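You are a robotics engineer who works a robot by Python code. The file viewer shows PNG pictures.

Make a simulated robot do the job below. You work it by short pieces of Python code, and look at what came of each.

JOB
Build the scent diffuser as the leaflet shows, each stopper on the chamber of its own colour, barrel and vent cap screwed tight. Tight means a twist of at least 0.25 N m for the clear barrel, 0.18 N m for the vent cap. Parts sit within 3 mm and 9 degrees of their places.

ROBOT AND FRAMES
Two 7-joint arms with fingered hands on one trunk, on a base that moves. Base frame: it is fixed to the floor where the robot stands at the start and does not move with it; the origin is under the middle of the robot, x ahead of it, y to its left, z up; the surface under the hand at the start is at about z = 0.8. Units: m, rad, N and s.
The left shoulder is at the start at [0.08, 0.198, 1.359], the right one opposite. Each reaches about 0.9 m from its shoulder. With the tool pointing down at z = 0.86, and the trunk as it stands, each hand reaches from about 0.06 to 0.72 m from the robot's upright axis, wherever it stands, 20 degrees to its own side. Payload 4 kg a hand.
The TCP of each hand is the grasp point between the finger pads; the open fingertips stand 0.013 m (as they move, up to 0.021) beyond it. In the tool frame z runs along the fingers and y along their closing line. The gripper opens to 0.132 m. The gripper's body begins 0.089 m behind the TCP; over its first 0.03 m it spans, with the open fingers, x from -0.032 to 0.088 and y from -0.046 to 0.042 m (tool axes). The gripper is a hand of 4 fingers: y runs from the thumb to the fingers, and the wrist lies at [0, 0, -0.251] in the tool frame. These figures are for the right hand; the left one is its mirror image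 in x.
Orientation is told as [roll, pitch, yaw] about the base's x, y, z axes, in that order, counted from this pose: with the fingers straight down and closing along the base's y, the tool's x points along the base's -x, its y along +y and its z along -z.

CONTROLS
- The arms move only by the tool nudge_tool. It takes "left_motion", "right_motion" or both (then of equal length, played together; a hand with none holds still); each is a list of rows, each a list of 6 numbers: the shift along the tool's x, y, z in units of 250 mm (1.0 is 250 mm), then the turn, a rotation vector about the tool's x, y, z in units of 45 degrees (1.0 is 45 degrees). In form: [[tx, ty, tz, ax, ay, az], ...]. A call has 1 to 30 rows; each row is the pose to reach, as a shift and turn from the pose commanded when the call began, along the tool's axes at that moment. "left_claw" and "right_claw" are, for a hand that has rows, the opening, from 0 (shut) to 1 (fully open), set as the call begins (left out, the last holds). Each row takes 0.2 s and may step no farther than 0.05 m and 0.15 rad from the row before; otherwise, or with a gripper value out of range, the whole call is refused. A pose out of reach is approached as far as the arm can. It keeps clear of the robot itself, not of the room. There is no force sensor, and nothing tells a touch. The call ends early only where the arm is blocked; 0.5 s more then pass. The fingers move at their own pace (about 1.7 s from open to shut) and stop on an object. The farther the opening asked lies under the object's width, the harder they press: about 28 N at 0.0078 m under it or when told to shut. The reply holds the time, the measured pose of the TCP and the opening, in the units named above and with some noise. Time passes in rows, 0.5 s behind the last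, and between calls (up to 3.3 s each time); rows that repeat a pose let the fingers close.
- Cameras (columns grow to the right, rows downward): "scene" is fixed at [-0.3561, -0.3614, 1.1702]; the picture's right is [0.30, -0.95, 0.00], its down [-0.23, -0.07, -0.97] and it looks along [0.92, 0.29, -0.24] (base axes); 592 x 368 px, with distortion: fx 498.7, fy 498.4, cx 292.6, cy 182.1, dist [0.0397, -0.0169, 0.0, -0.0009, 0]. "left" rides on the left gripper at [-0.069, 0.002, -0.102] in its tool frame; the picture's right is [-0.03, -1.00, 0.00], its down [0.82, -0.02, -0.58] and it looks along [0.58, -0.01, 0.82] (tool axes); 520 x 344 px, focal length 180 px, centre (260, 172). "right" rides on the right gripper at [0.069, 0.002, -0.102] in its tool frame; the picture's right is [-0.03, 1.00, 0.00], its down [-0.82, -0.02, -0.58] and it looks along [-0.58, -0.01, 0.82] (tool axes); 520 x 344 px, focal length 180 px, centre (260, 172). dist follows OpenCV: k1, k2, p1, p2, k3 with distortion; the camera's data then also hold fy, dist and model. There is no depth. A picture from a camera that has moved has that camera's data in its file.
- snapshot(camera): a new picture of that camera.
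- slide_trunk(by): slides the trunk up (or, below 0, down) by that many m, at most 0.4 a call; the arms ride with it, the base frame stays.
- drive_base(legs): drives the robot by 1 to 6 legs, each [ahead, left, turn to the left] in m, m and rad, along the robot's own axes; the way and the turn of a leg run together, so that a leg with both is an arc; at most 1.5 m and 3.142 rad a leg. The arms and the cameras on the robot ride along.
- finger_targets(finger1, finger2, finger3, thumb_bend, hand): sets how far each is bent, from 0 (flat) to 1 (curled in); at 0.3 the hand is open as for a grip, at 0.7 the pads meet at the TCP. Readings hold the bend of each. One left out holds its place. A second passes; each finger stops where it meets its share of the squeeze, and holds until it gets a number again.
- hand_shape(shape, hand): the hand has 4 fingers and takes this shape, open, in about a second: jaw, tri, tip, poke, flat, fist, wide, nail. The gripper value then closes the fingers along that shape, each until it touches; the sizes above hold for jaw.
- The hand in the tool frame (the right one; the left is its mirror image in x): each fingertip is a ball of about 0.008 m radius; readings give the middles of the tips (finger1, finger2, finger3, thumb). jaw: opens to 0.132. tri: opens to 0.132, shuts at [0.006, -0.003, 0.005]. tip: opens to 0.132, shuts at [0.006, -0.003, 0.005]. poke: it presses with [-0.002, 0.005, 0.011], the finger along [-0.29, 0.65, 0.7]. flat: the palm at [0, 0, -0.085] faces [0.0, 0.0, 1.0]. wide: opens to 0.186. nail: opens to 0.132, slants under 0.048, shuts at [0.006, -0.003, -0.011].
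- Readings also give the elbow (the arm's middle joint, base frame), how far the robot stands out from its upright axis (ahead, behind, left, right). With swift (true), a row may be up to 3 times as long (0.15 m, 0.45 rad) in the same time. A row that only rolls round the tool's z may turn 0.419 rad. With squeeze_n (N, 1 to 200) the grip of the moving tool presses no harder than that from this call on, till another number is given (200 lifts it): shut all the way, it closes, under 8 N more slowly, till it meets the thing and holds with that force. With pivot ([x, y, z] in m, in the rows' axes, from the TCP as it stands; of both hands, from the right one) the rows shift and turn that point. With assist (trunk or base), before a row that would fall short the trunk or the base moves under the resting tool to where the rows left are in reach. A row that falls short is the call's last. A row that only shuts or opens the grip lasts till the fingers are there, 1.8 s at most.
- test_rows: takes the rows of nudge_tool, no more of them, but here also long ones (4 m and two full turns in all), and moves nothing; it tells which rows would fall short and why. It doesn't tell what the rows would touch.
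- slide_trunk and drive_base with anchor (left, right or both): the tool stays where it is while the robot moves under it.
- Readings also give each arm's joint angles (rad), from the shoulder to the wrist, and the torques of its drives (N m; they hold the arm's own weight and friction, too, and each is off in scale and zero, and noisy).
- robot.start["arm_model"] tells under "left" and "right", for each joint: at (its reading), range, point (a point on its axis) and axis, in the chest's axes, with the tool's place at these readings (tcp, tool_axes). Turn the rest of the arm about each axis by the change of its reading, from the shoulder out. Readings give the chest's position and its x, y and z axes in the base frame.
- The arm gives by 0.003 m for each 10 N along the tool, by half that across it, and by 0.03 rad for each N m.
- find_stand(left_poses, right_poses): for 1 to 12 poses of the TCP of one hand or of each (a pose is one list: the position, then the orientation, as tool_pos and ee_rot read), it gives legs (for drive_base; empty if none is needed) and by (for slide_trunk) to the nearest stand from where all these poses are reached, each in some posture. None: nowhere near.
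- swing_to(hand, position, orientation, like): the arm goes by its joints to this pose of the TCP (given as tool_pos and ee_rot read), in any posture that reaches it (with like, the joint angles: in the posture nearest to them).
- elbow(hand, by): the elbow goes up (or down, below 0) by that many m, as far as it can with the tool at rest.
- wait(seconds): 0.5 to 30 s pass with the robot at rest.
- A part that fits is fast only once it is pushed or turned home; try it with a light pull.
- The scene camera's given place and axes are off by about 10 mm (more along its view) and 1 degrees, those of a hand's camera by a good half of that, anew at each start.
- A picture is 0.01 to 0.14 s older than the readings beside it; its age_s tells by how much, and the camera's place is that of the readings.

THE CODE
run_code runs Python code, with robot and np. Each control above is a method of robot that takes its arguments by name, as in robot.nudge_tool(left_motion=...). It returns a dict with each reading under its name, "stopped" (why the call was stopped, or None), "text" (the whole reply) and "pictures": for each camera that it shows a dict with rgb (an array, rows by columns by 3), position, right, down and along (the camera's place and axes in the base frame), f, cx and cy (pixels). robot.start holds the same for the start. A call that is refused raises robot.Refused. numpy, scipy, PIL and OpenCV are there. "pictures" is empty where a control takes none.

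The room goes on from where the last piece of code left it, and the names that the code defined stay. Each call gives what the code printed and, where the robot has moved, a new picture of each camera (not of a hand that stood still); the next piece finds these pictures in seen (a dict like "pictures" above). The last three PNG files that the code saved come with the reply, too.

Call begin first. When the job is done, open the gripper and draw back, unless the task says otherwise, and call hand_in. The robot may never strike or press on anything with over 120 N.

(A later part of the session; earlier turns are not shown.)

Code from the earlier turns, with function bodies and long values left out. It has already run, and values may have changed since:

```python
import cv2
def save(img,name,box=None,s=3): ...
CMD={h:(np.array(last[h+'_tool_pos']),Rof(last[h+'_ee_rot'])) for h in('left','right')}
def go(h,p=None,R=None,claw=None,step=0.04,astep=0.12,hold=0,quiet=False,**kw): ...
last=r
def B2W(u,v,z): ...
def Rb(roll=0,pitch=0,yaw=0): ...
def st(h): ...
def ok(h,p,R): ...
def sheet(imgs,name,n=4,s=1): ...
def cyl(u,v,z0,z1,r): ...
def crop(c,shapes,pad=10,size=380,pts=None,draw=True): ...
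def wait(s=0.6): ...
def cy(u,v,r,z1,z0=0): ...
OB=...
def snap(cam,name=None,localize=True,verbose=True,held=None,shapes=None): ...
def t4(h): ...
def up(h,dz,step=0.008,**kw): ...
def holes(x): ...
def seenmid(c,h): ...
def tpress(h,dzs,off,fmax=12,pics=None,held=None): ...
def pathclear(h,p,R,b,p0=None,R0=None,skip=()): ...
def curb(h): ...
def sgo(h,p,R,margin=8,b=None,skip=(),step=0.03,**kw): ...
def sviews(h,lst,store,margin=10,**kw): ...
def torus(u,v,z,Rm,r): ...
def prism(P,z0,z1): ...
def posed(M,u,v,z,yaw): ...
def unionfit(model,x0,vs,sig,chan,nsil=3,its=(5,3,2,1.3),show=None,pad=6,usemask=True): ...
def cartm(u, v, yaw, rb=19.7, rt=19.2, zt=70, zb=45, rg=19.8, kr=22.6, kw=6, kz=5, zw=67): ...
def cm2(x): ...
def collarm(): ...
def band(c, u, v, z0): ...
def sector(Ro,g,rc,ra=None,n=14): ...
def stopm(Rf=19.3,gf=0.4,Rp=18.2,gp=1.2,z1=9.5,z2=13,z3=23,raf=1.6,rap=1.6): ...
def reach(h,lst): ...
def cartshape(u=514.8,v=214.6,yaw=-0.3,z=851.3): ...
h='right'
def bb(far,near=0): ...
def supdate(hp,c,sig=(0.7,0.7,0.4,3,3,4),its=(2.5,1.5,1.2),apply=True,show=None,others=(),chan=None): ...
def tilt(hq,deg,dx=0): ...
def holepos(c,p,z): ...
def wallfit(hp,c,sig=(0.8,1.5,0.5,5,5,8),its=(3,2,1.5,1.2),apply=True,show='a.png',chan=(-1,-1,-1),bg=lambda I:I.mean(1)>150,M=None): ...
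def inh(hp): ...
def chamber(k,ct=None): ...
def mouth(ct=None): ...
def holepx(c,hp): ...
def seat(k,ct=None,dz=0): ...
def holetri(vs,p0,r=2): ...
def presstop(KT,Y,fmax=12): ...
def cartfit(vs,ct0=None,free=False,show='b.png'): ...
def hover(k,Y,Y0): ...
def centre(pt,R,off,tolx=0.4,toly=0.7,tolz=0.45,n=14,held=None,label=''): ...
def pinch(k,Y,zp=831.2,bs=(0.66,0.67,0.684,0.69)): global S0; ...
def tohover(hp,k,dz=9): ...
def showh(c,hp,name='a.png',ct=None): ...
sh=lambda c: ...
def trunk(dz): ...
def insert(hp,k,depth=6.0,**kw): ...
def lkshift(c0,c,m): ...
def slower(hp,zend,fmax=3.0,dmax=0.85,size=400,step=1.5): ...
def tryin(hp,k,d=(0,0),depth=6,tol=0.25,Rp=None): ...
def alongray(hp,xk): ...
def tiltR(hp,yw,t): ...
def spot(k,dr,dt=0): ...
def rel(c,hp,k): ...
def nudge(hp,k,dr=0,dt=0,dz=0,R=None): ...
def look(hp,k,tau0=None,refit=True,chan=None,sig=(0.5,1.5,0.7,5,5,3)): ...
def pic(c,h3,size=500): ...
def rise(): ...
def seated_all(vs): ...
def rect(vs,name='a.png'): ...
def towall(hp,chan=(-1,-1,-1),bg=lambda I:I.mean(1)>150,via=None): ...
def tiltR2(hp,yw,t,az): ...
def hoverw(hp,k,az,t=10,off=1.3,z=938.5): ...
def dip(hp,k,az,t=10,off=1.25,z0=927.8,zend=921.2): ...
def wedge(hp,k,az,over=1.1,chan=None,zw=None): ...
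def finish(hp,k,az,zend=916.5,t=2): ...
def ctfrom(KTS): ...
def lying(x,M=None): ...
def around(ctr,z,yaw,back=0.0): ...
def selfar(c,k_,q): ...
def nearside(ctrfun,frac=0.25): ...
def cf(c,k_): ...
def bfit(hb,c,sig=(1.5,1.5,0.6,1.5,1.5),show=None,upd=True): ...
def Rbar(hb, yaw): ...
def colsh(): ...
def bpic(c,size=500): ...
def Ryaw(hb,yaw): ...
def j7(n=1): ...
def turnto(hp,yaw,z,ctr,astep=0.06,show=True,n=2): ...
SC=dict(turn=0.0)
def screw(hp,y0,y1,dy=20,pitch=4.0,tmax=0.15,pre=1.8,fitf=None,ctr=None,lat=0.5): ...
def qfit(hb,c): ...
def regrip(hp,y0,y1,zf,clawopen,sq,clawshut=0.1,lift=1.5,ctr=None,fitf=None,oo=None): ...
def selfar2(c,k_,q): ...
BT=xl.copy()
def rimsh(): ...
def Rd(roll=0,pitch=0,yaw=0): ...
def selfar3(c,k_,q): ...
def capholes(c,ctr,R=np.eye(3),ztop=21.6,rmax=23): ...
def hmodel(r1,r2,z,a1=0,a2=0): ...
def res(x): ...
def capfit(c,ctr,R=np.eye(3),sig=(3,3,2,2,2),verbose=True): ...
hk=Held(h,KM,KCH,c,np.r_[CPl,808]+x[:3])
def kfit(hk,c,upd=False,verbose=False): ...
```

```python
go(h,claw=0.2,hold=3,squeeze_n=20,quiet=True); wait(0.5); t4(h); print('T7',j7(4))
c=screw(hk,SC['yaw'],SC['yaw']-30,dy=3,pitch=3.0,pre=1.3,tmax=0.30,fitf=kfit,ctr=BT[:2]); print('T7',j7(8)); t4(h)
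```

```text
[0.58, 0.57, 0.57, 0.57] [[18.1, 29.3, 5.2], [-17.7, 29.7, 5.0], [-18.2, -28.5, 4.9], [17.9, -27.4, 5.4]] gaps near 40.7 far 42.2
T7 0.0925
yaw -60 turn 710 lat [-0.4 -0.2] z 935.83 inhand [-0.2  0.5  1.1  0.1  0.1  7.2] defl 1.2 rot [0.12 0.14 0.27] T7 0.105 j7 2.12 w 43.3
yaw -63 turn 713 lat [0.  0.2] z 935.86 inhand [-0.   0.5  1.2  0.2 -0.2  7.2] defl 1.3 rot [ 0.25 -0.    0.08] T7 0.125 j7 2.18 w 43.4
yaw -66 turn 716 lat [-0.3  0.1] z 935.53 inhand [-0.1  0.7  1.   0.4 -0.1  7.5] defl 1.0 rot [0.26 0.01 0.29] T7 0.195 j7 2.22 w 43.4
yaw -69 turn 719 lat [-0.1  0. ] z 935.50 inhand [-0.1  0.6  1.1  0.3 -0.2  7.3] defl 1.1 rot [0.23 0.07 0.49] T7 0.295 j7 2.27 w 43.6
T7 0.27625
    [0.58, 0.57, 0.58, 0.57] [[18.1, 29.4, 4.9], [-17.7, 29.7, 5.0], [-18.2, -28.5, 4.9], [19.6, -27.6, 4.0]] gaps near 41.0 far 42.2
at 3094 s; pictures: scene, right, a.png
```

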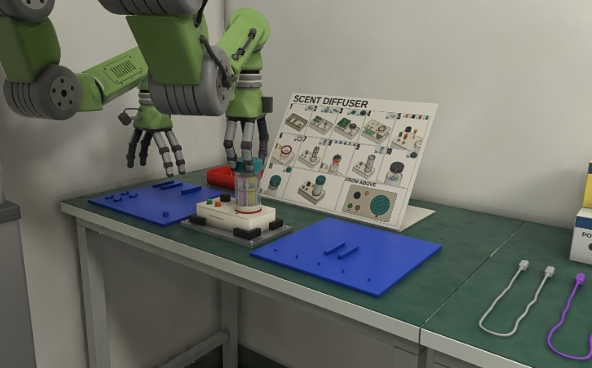

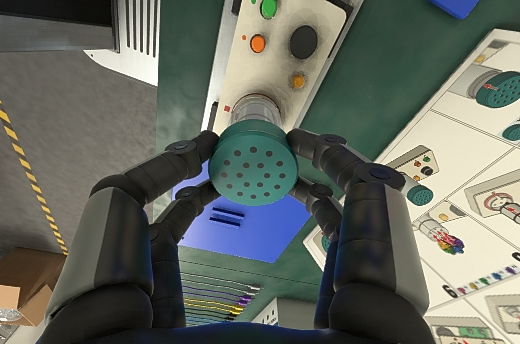

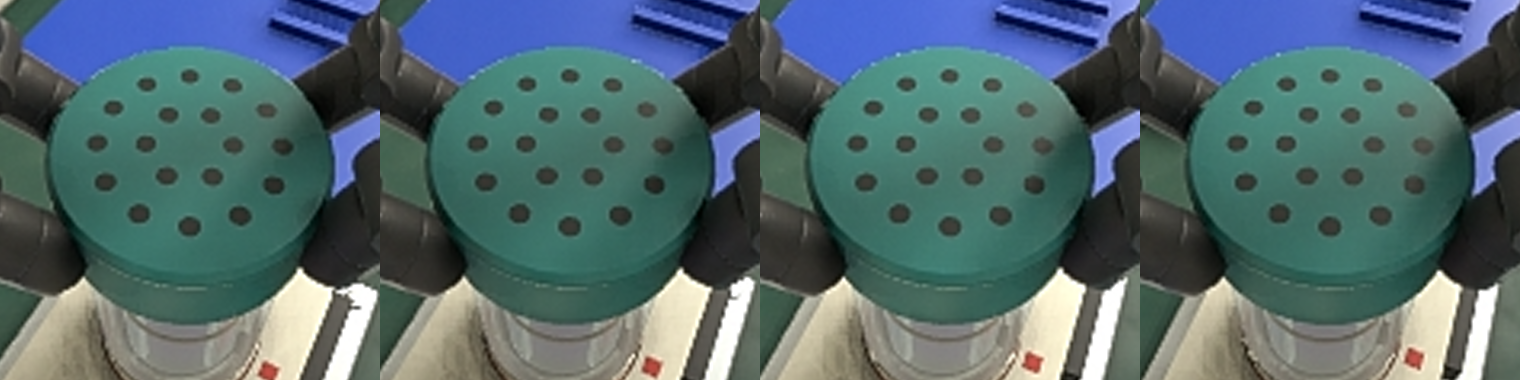

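```python
c=screw(hk,SC['yaw'],SC['yaw']-2,dy=2,pitch=3.0,pre=1.3,tmax=0.36,fitf=kfit,ctr=BT[:2]); Tt=j7(8); print('T7',Tt)
xk0=capfit(c,np.r_[BT[:2],936.5])
go(h,claw=0.6,hold=7,quiet=True); wait(0.5); t4(h); T0=j7(8); print('free',T0,'net',Tt-T0)
c=snap(h,held=hk.mask()); xk1=capfit(c,np.r_[BT[:2],936.5])
up(h,35,step=0.008); go(h,claw=1.0,hold=6,quiet=True); OB['capon']=cy(*BT[:2],30,959); print(last['chest position'])
dz=(1.424-last['chest position'][2])*1e3
if dz>3: trunk(min(dz,25))
```

```text
yaw -71 turn 721 lat [-0.1  0.1] z 935.60 inhand [-0.2  0.7  1.   0.3 -0.1  7.5] defl 1.3 rot [0.19 0.1  0.45] T7 0.270 j7 2.30 w 43.6
T7 0.30000000000000004
cap: n 18 foot [515.36 214.47 936.63] tilt [-0.16  0.18] spin 17.07 rms 0.22
    [0.46, 0.46, 0.46, 0.46] [[18.2, 47.4, 4.8], [-18.3, 46.2, 5.2], [-18.2, -46.9, 5.2], [18.8, -47.2, 5.0]] gaps near 78.6 far 77.1
free -0.01125 net 0.31125
loc right pts 40 / 53 edges 393 / 478 shift [-0.6 -0.6 -0.8] [ 0.5 -0.3  0.3]
cap: n 18 foot [515.18 214.8  936.52] tilt [-0.    0.02] spin 17.55 rms 0.04
[0.1455, 0.1862, 1.4271]
at 3110 s; pictures: scene, right, a.png
```

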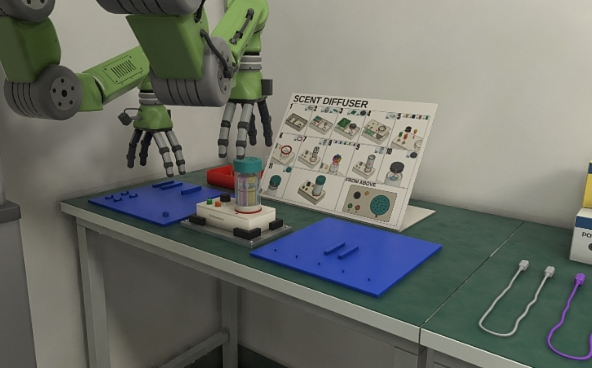

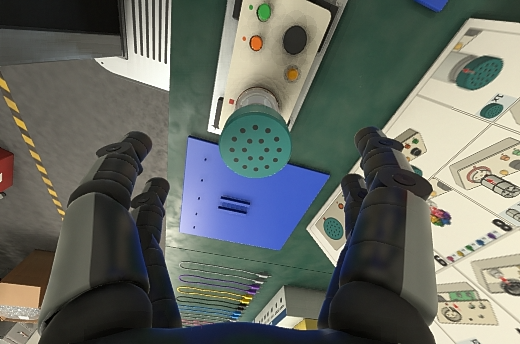

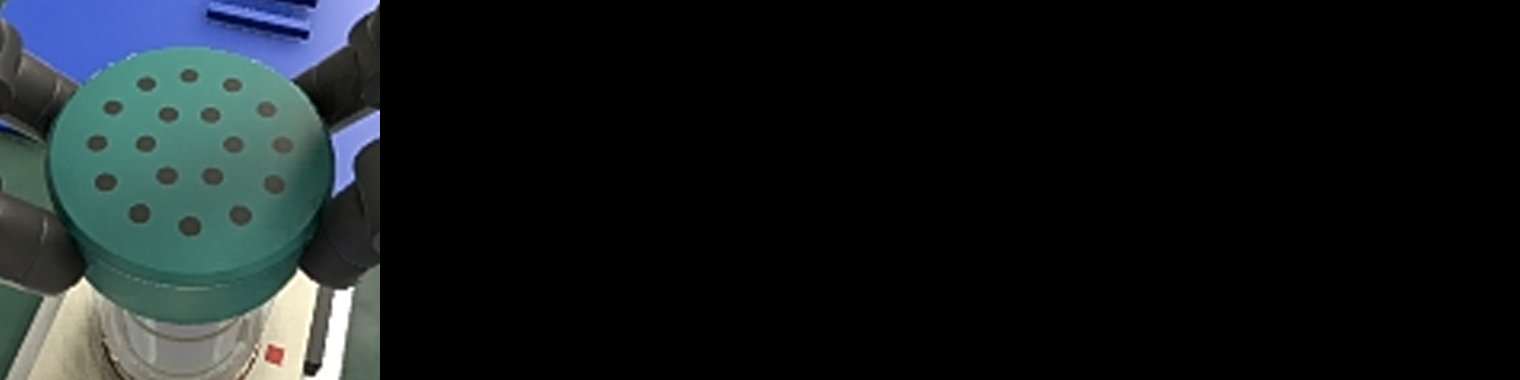

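```python
VF=[]
sviews(h,[((0.56,0.25,0.995),(0,0,0)),((0.435,0.235,0.90),(0,-22,0)),((0.515,0.10,0.90),(0,-22,90))],VF,margin=18)
WH=[np.array([[u_,v_,z_] for u_ in (471,559) for v_ in (173,329) for z_ in (812,850)],float),cyl(*BT[:2],853,959,30)]
sheet([crop(c,WH,size=750,pad=12,draw=False) for c in VF]+[np.ascontiguousarray(cv2.resize(VF[0]['rgb'][::-1,::-1][0:220,200:420],(750,750),interpolation=cv2.INTER_CUBIC))],'a.png',2)
for c in VF[:1]: capfit(c,np.r_[BT[:2],936.5])
```

```text
loc right pts 255 / 285 edges 211 / 261 shift [-0.3 -0.8  0.1] [ 0.4  1.7 -0.9]
loc right pts 47 / 66 edges 373 / 515 shift [ 0.5 -0.3 -0.2] [-0.7  0.2  0.1]
loc right pts 9 / 11 edges 133 / 139 shift [ 0.   0.1 -0.5] [ 0.3  0.3 -0.4]
cap: n 18 foot [514.98 214.9  936.93] tilt [-0.36  0.08] spin 17.53 rms 0.02
at 3121 s; pictures: scene, right, a.png
```

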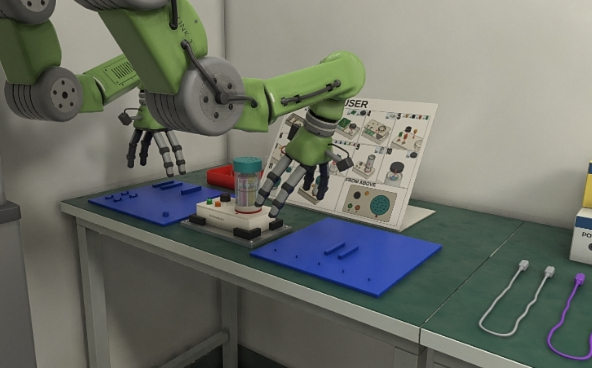

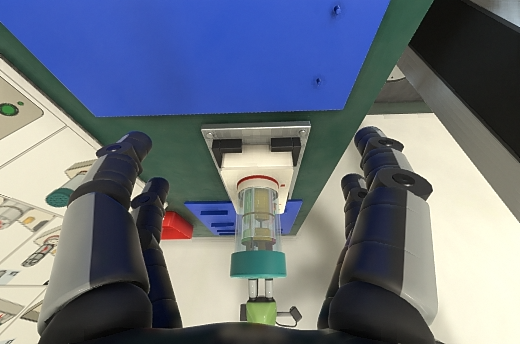

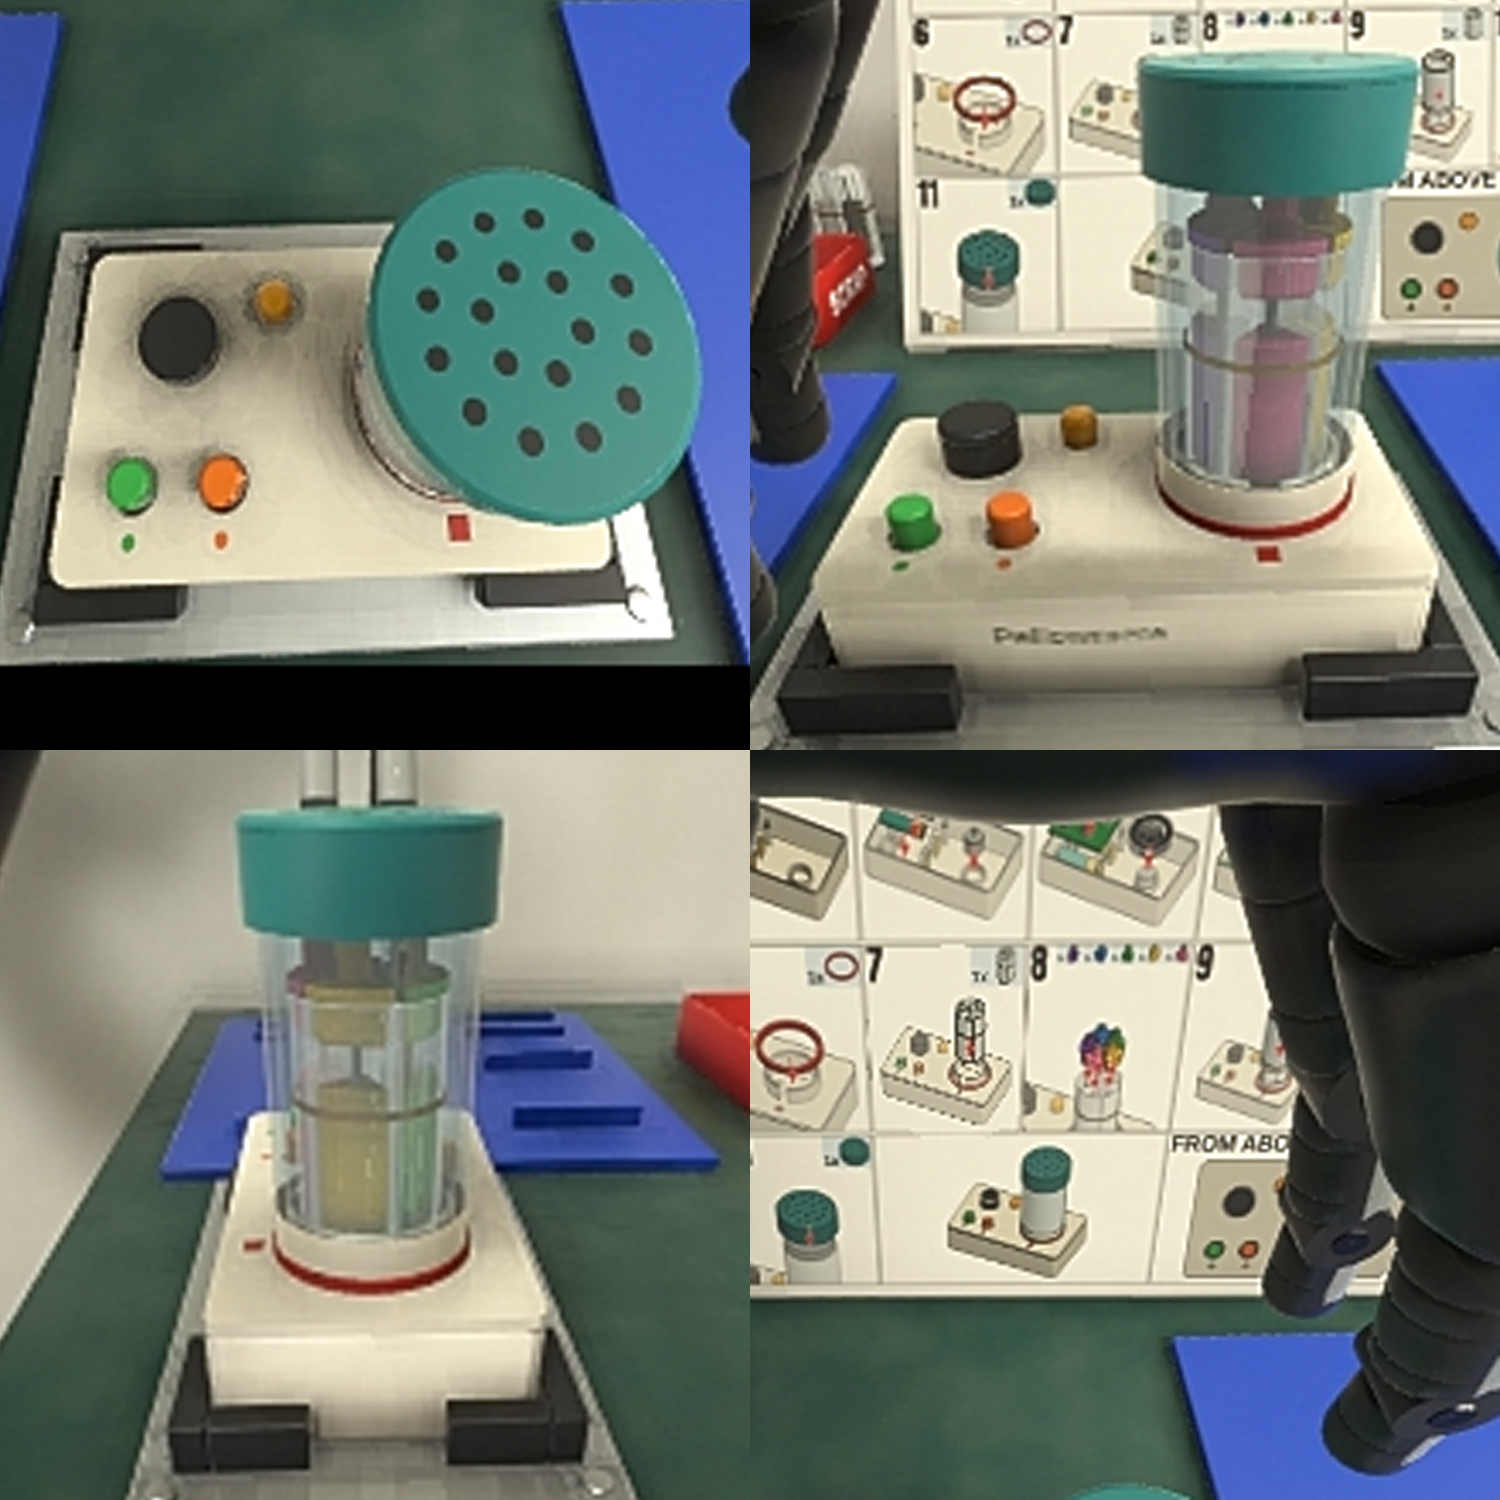

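```python
r=sgo(h,B2W(0.50,0.03,0.96),Rb(0,0,60),margin=25,step=0.025,astep=0.09)
r=sgo(h,B2W(0.42,-0.12,0.985),Rb(0,0,0),margin=25,step=0.025,astep=0.09); st(h); t4(h)
pl,Rl=CMD['left']
if ok('left',B2W(0.45,0.53,0.985),Rl): sgo('left',B2W(0.45,0.53,0.985),Rl,margin=25,step=0.02)
go('left',claw=1.0,hold=3,quiet=True); st('left'); wait(2)
s1=robot.snapshot(camera='scene')['pictures']['scene']['rgb']; s0=robot.start['pictures']['scene']['rgb']
save(np.vstack([s0,s1]),'a.png',s=2)
```

```text
right uvz [ 0.4189 -0.121   0.9838] rpy [ 0.1  0.1 -0.4] w 0.131 err mm [-1.1 -1.  -1.2] deg [ 0.1  0.1 -0.4] q [ 0.49 -0.53  0.91  1.62  2.03  2.66 -0.03]
    [0.3, 0.3, 0.3, 0.31] [[18.2, 74.1, 6.1], [-18.2, 74.5, 5.4], [-17.6, -73.5, 4.6], [18.7, -74.3, 4.5]] gaps near 132.4 far 132.0
left uvz [0.4492 0.5275 0.9849] rpy [   0.2   -0.1 -179.9] w 0.131 err mm [-0.8 -2.5 -0.1] deg [-0.1 -0.  -0.1] q [ 0.37 -0.37  0.69  1.75  1.83  2.88 -0.1 ]
at 3130 s; pictures: scene, right, left, a.png
```

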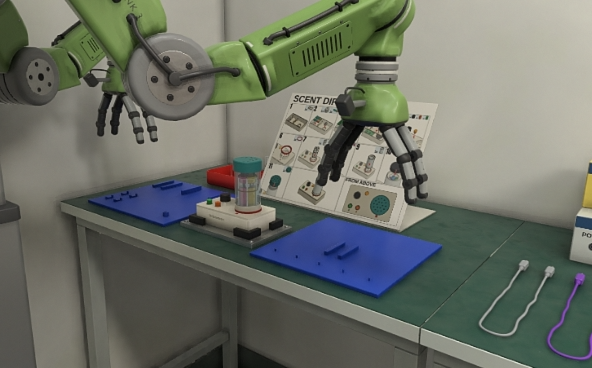

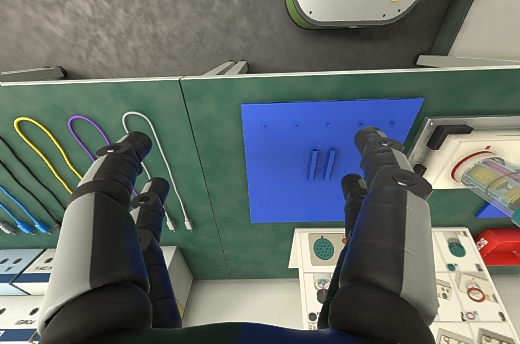

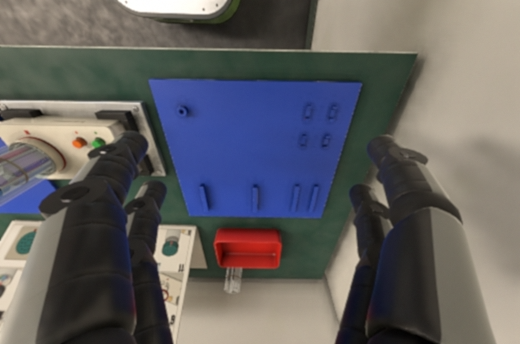

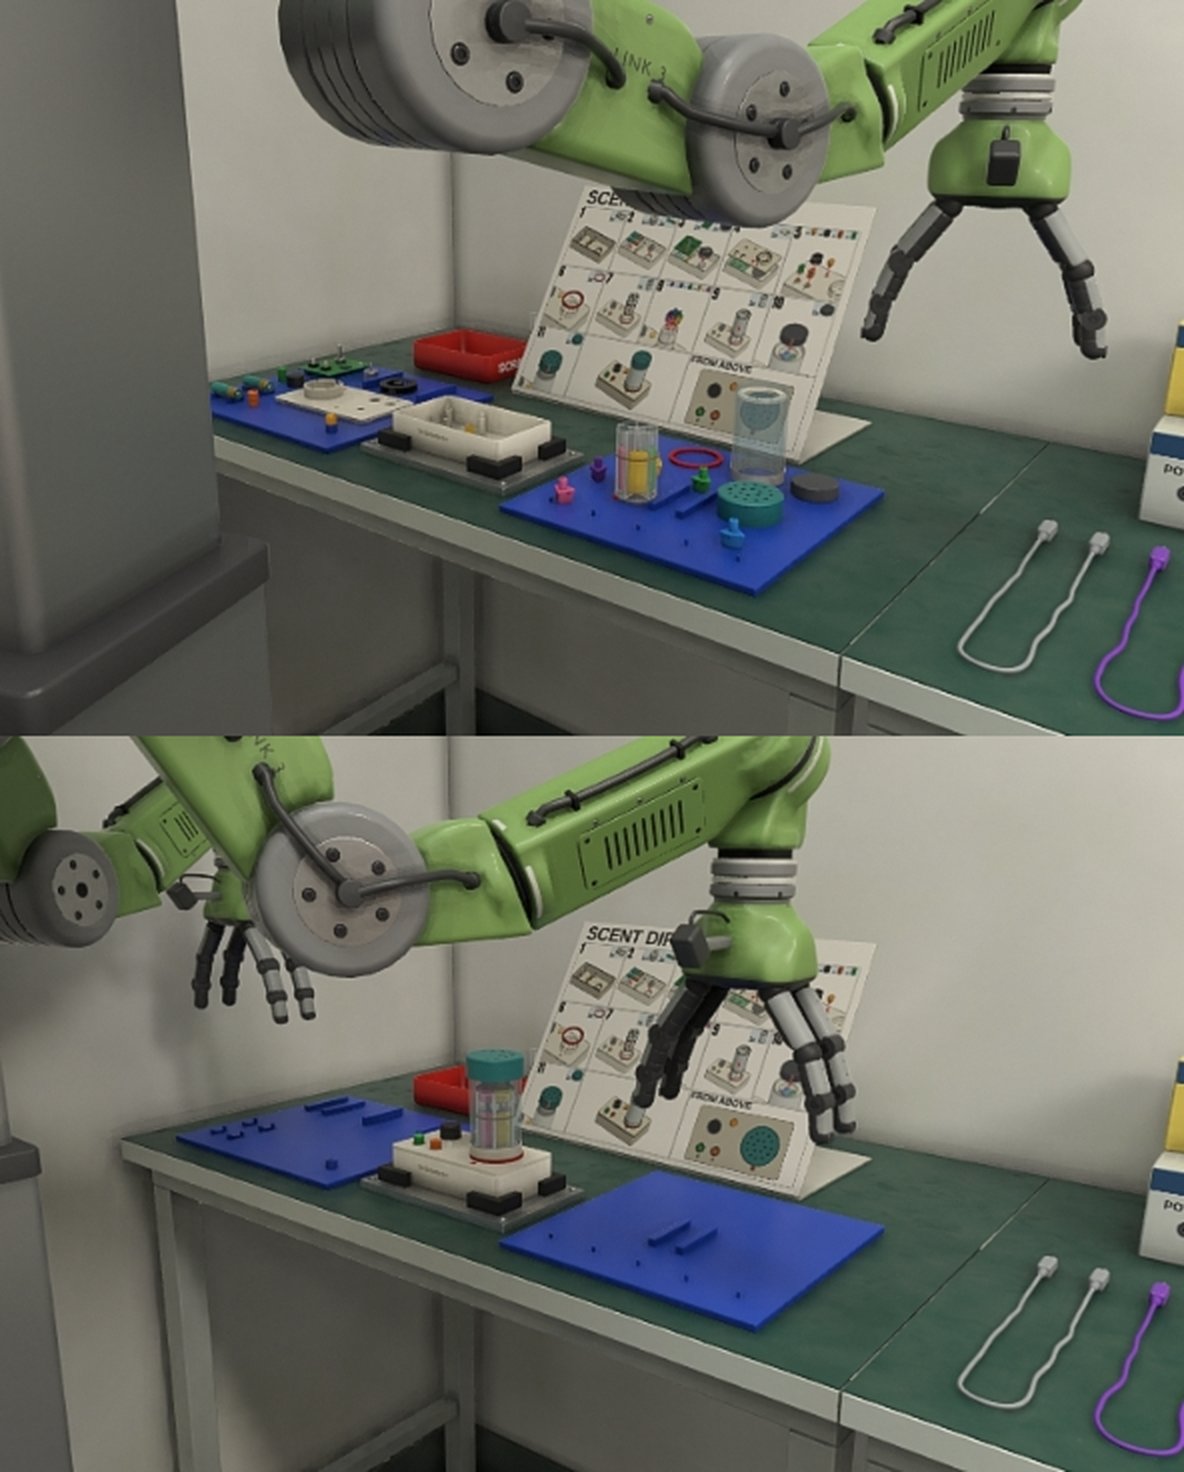

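Request:
hand_in()

```text
Handed in.
```

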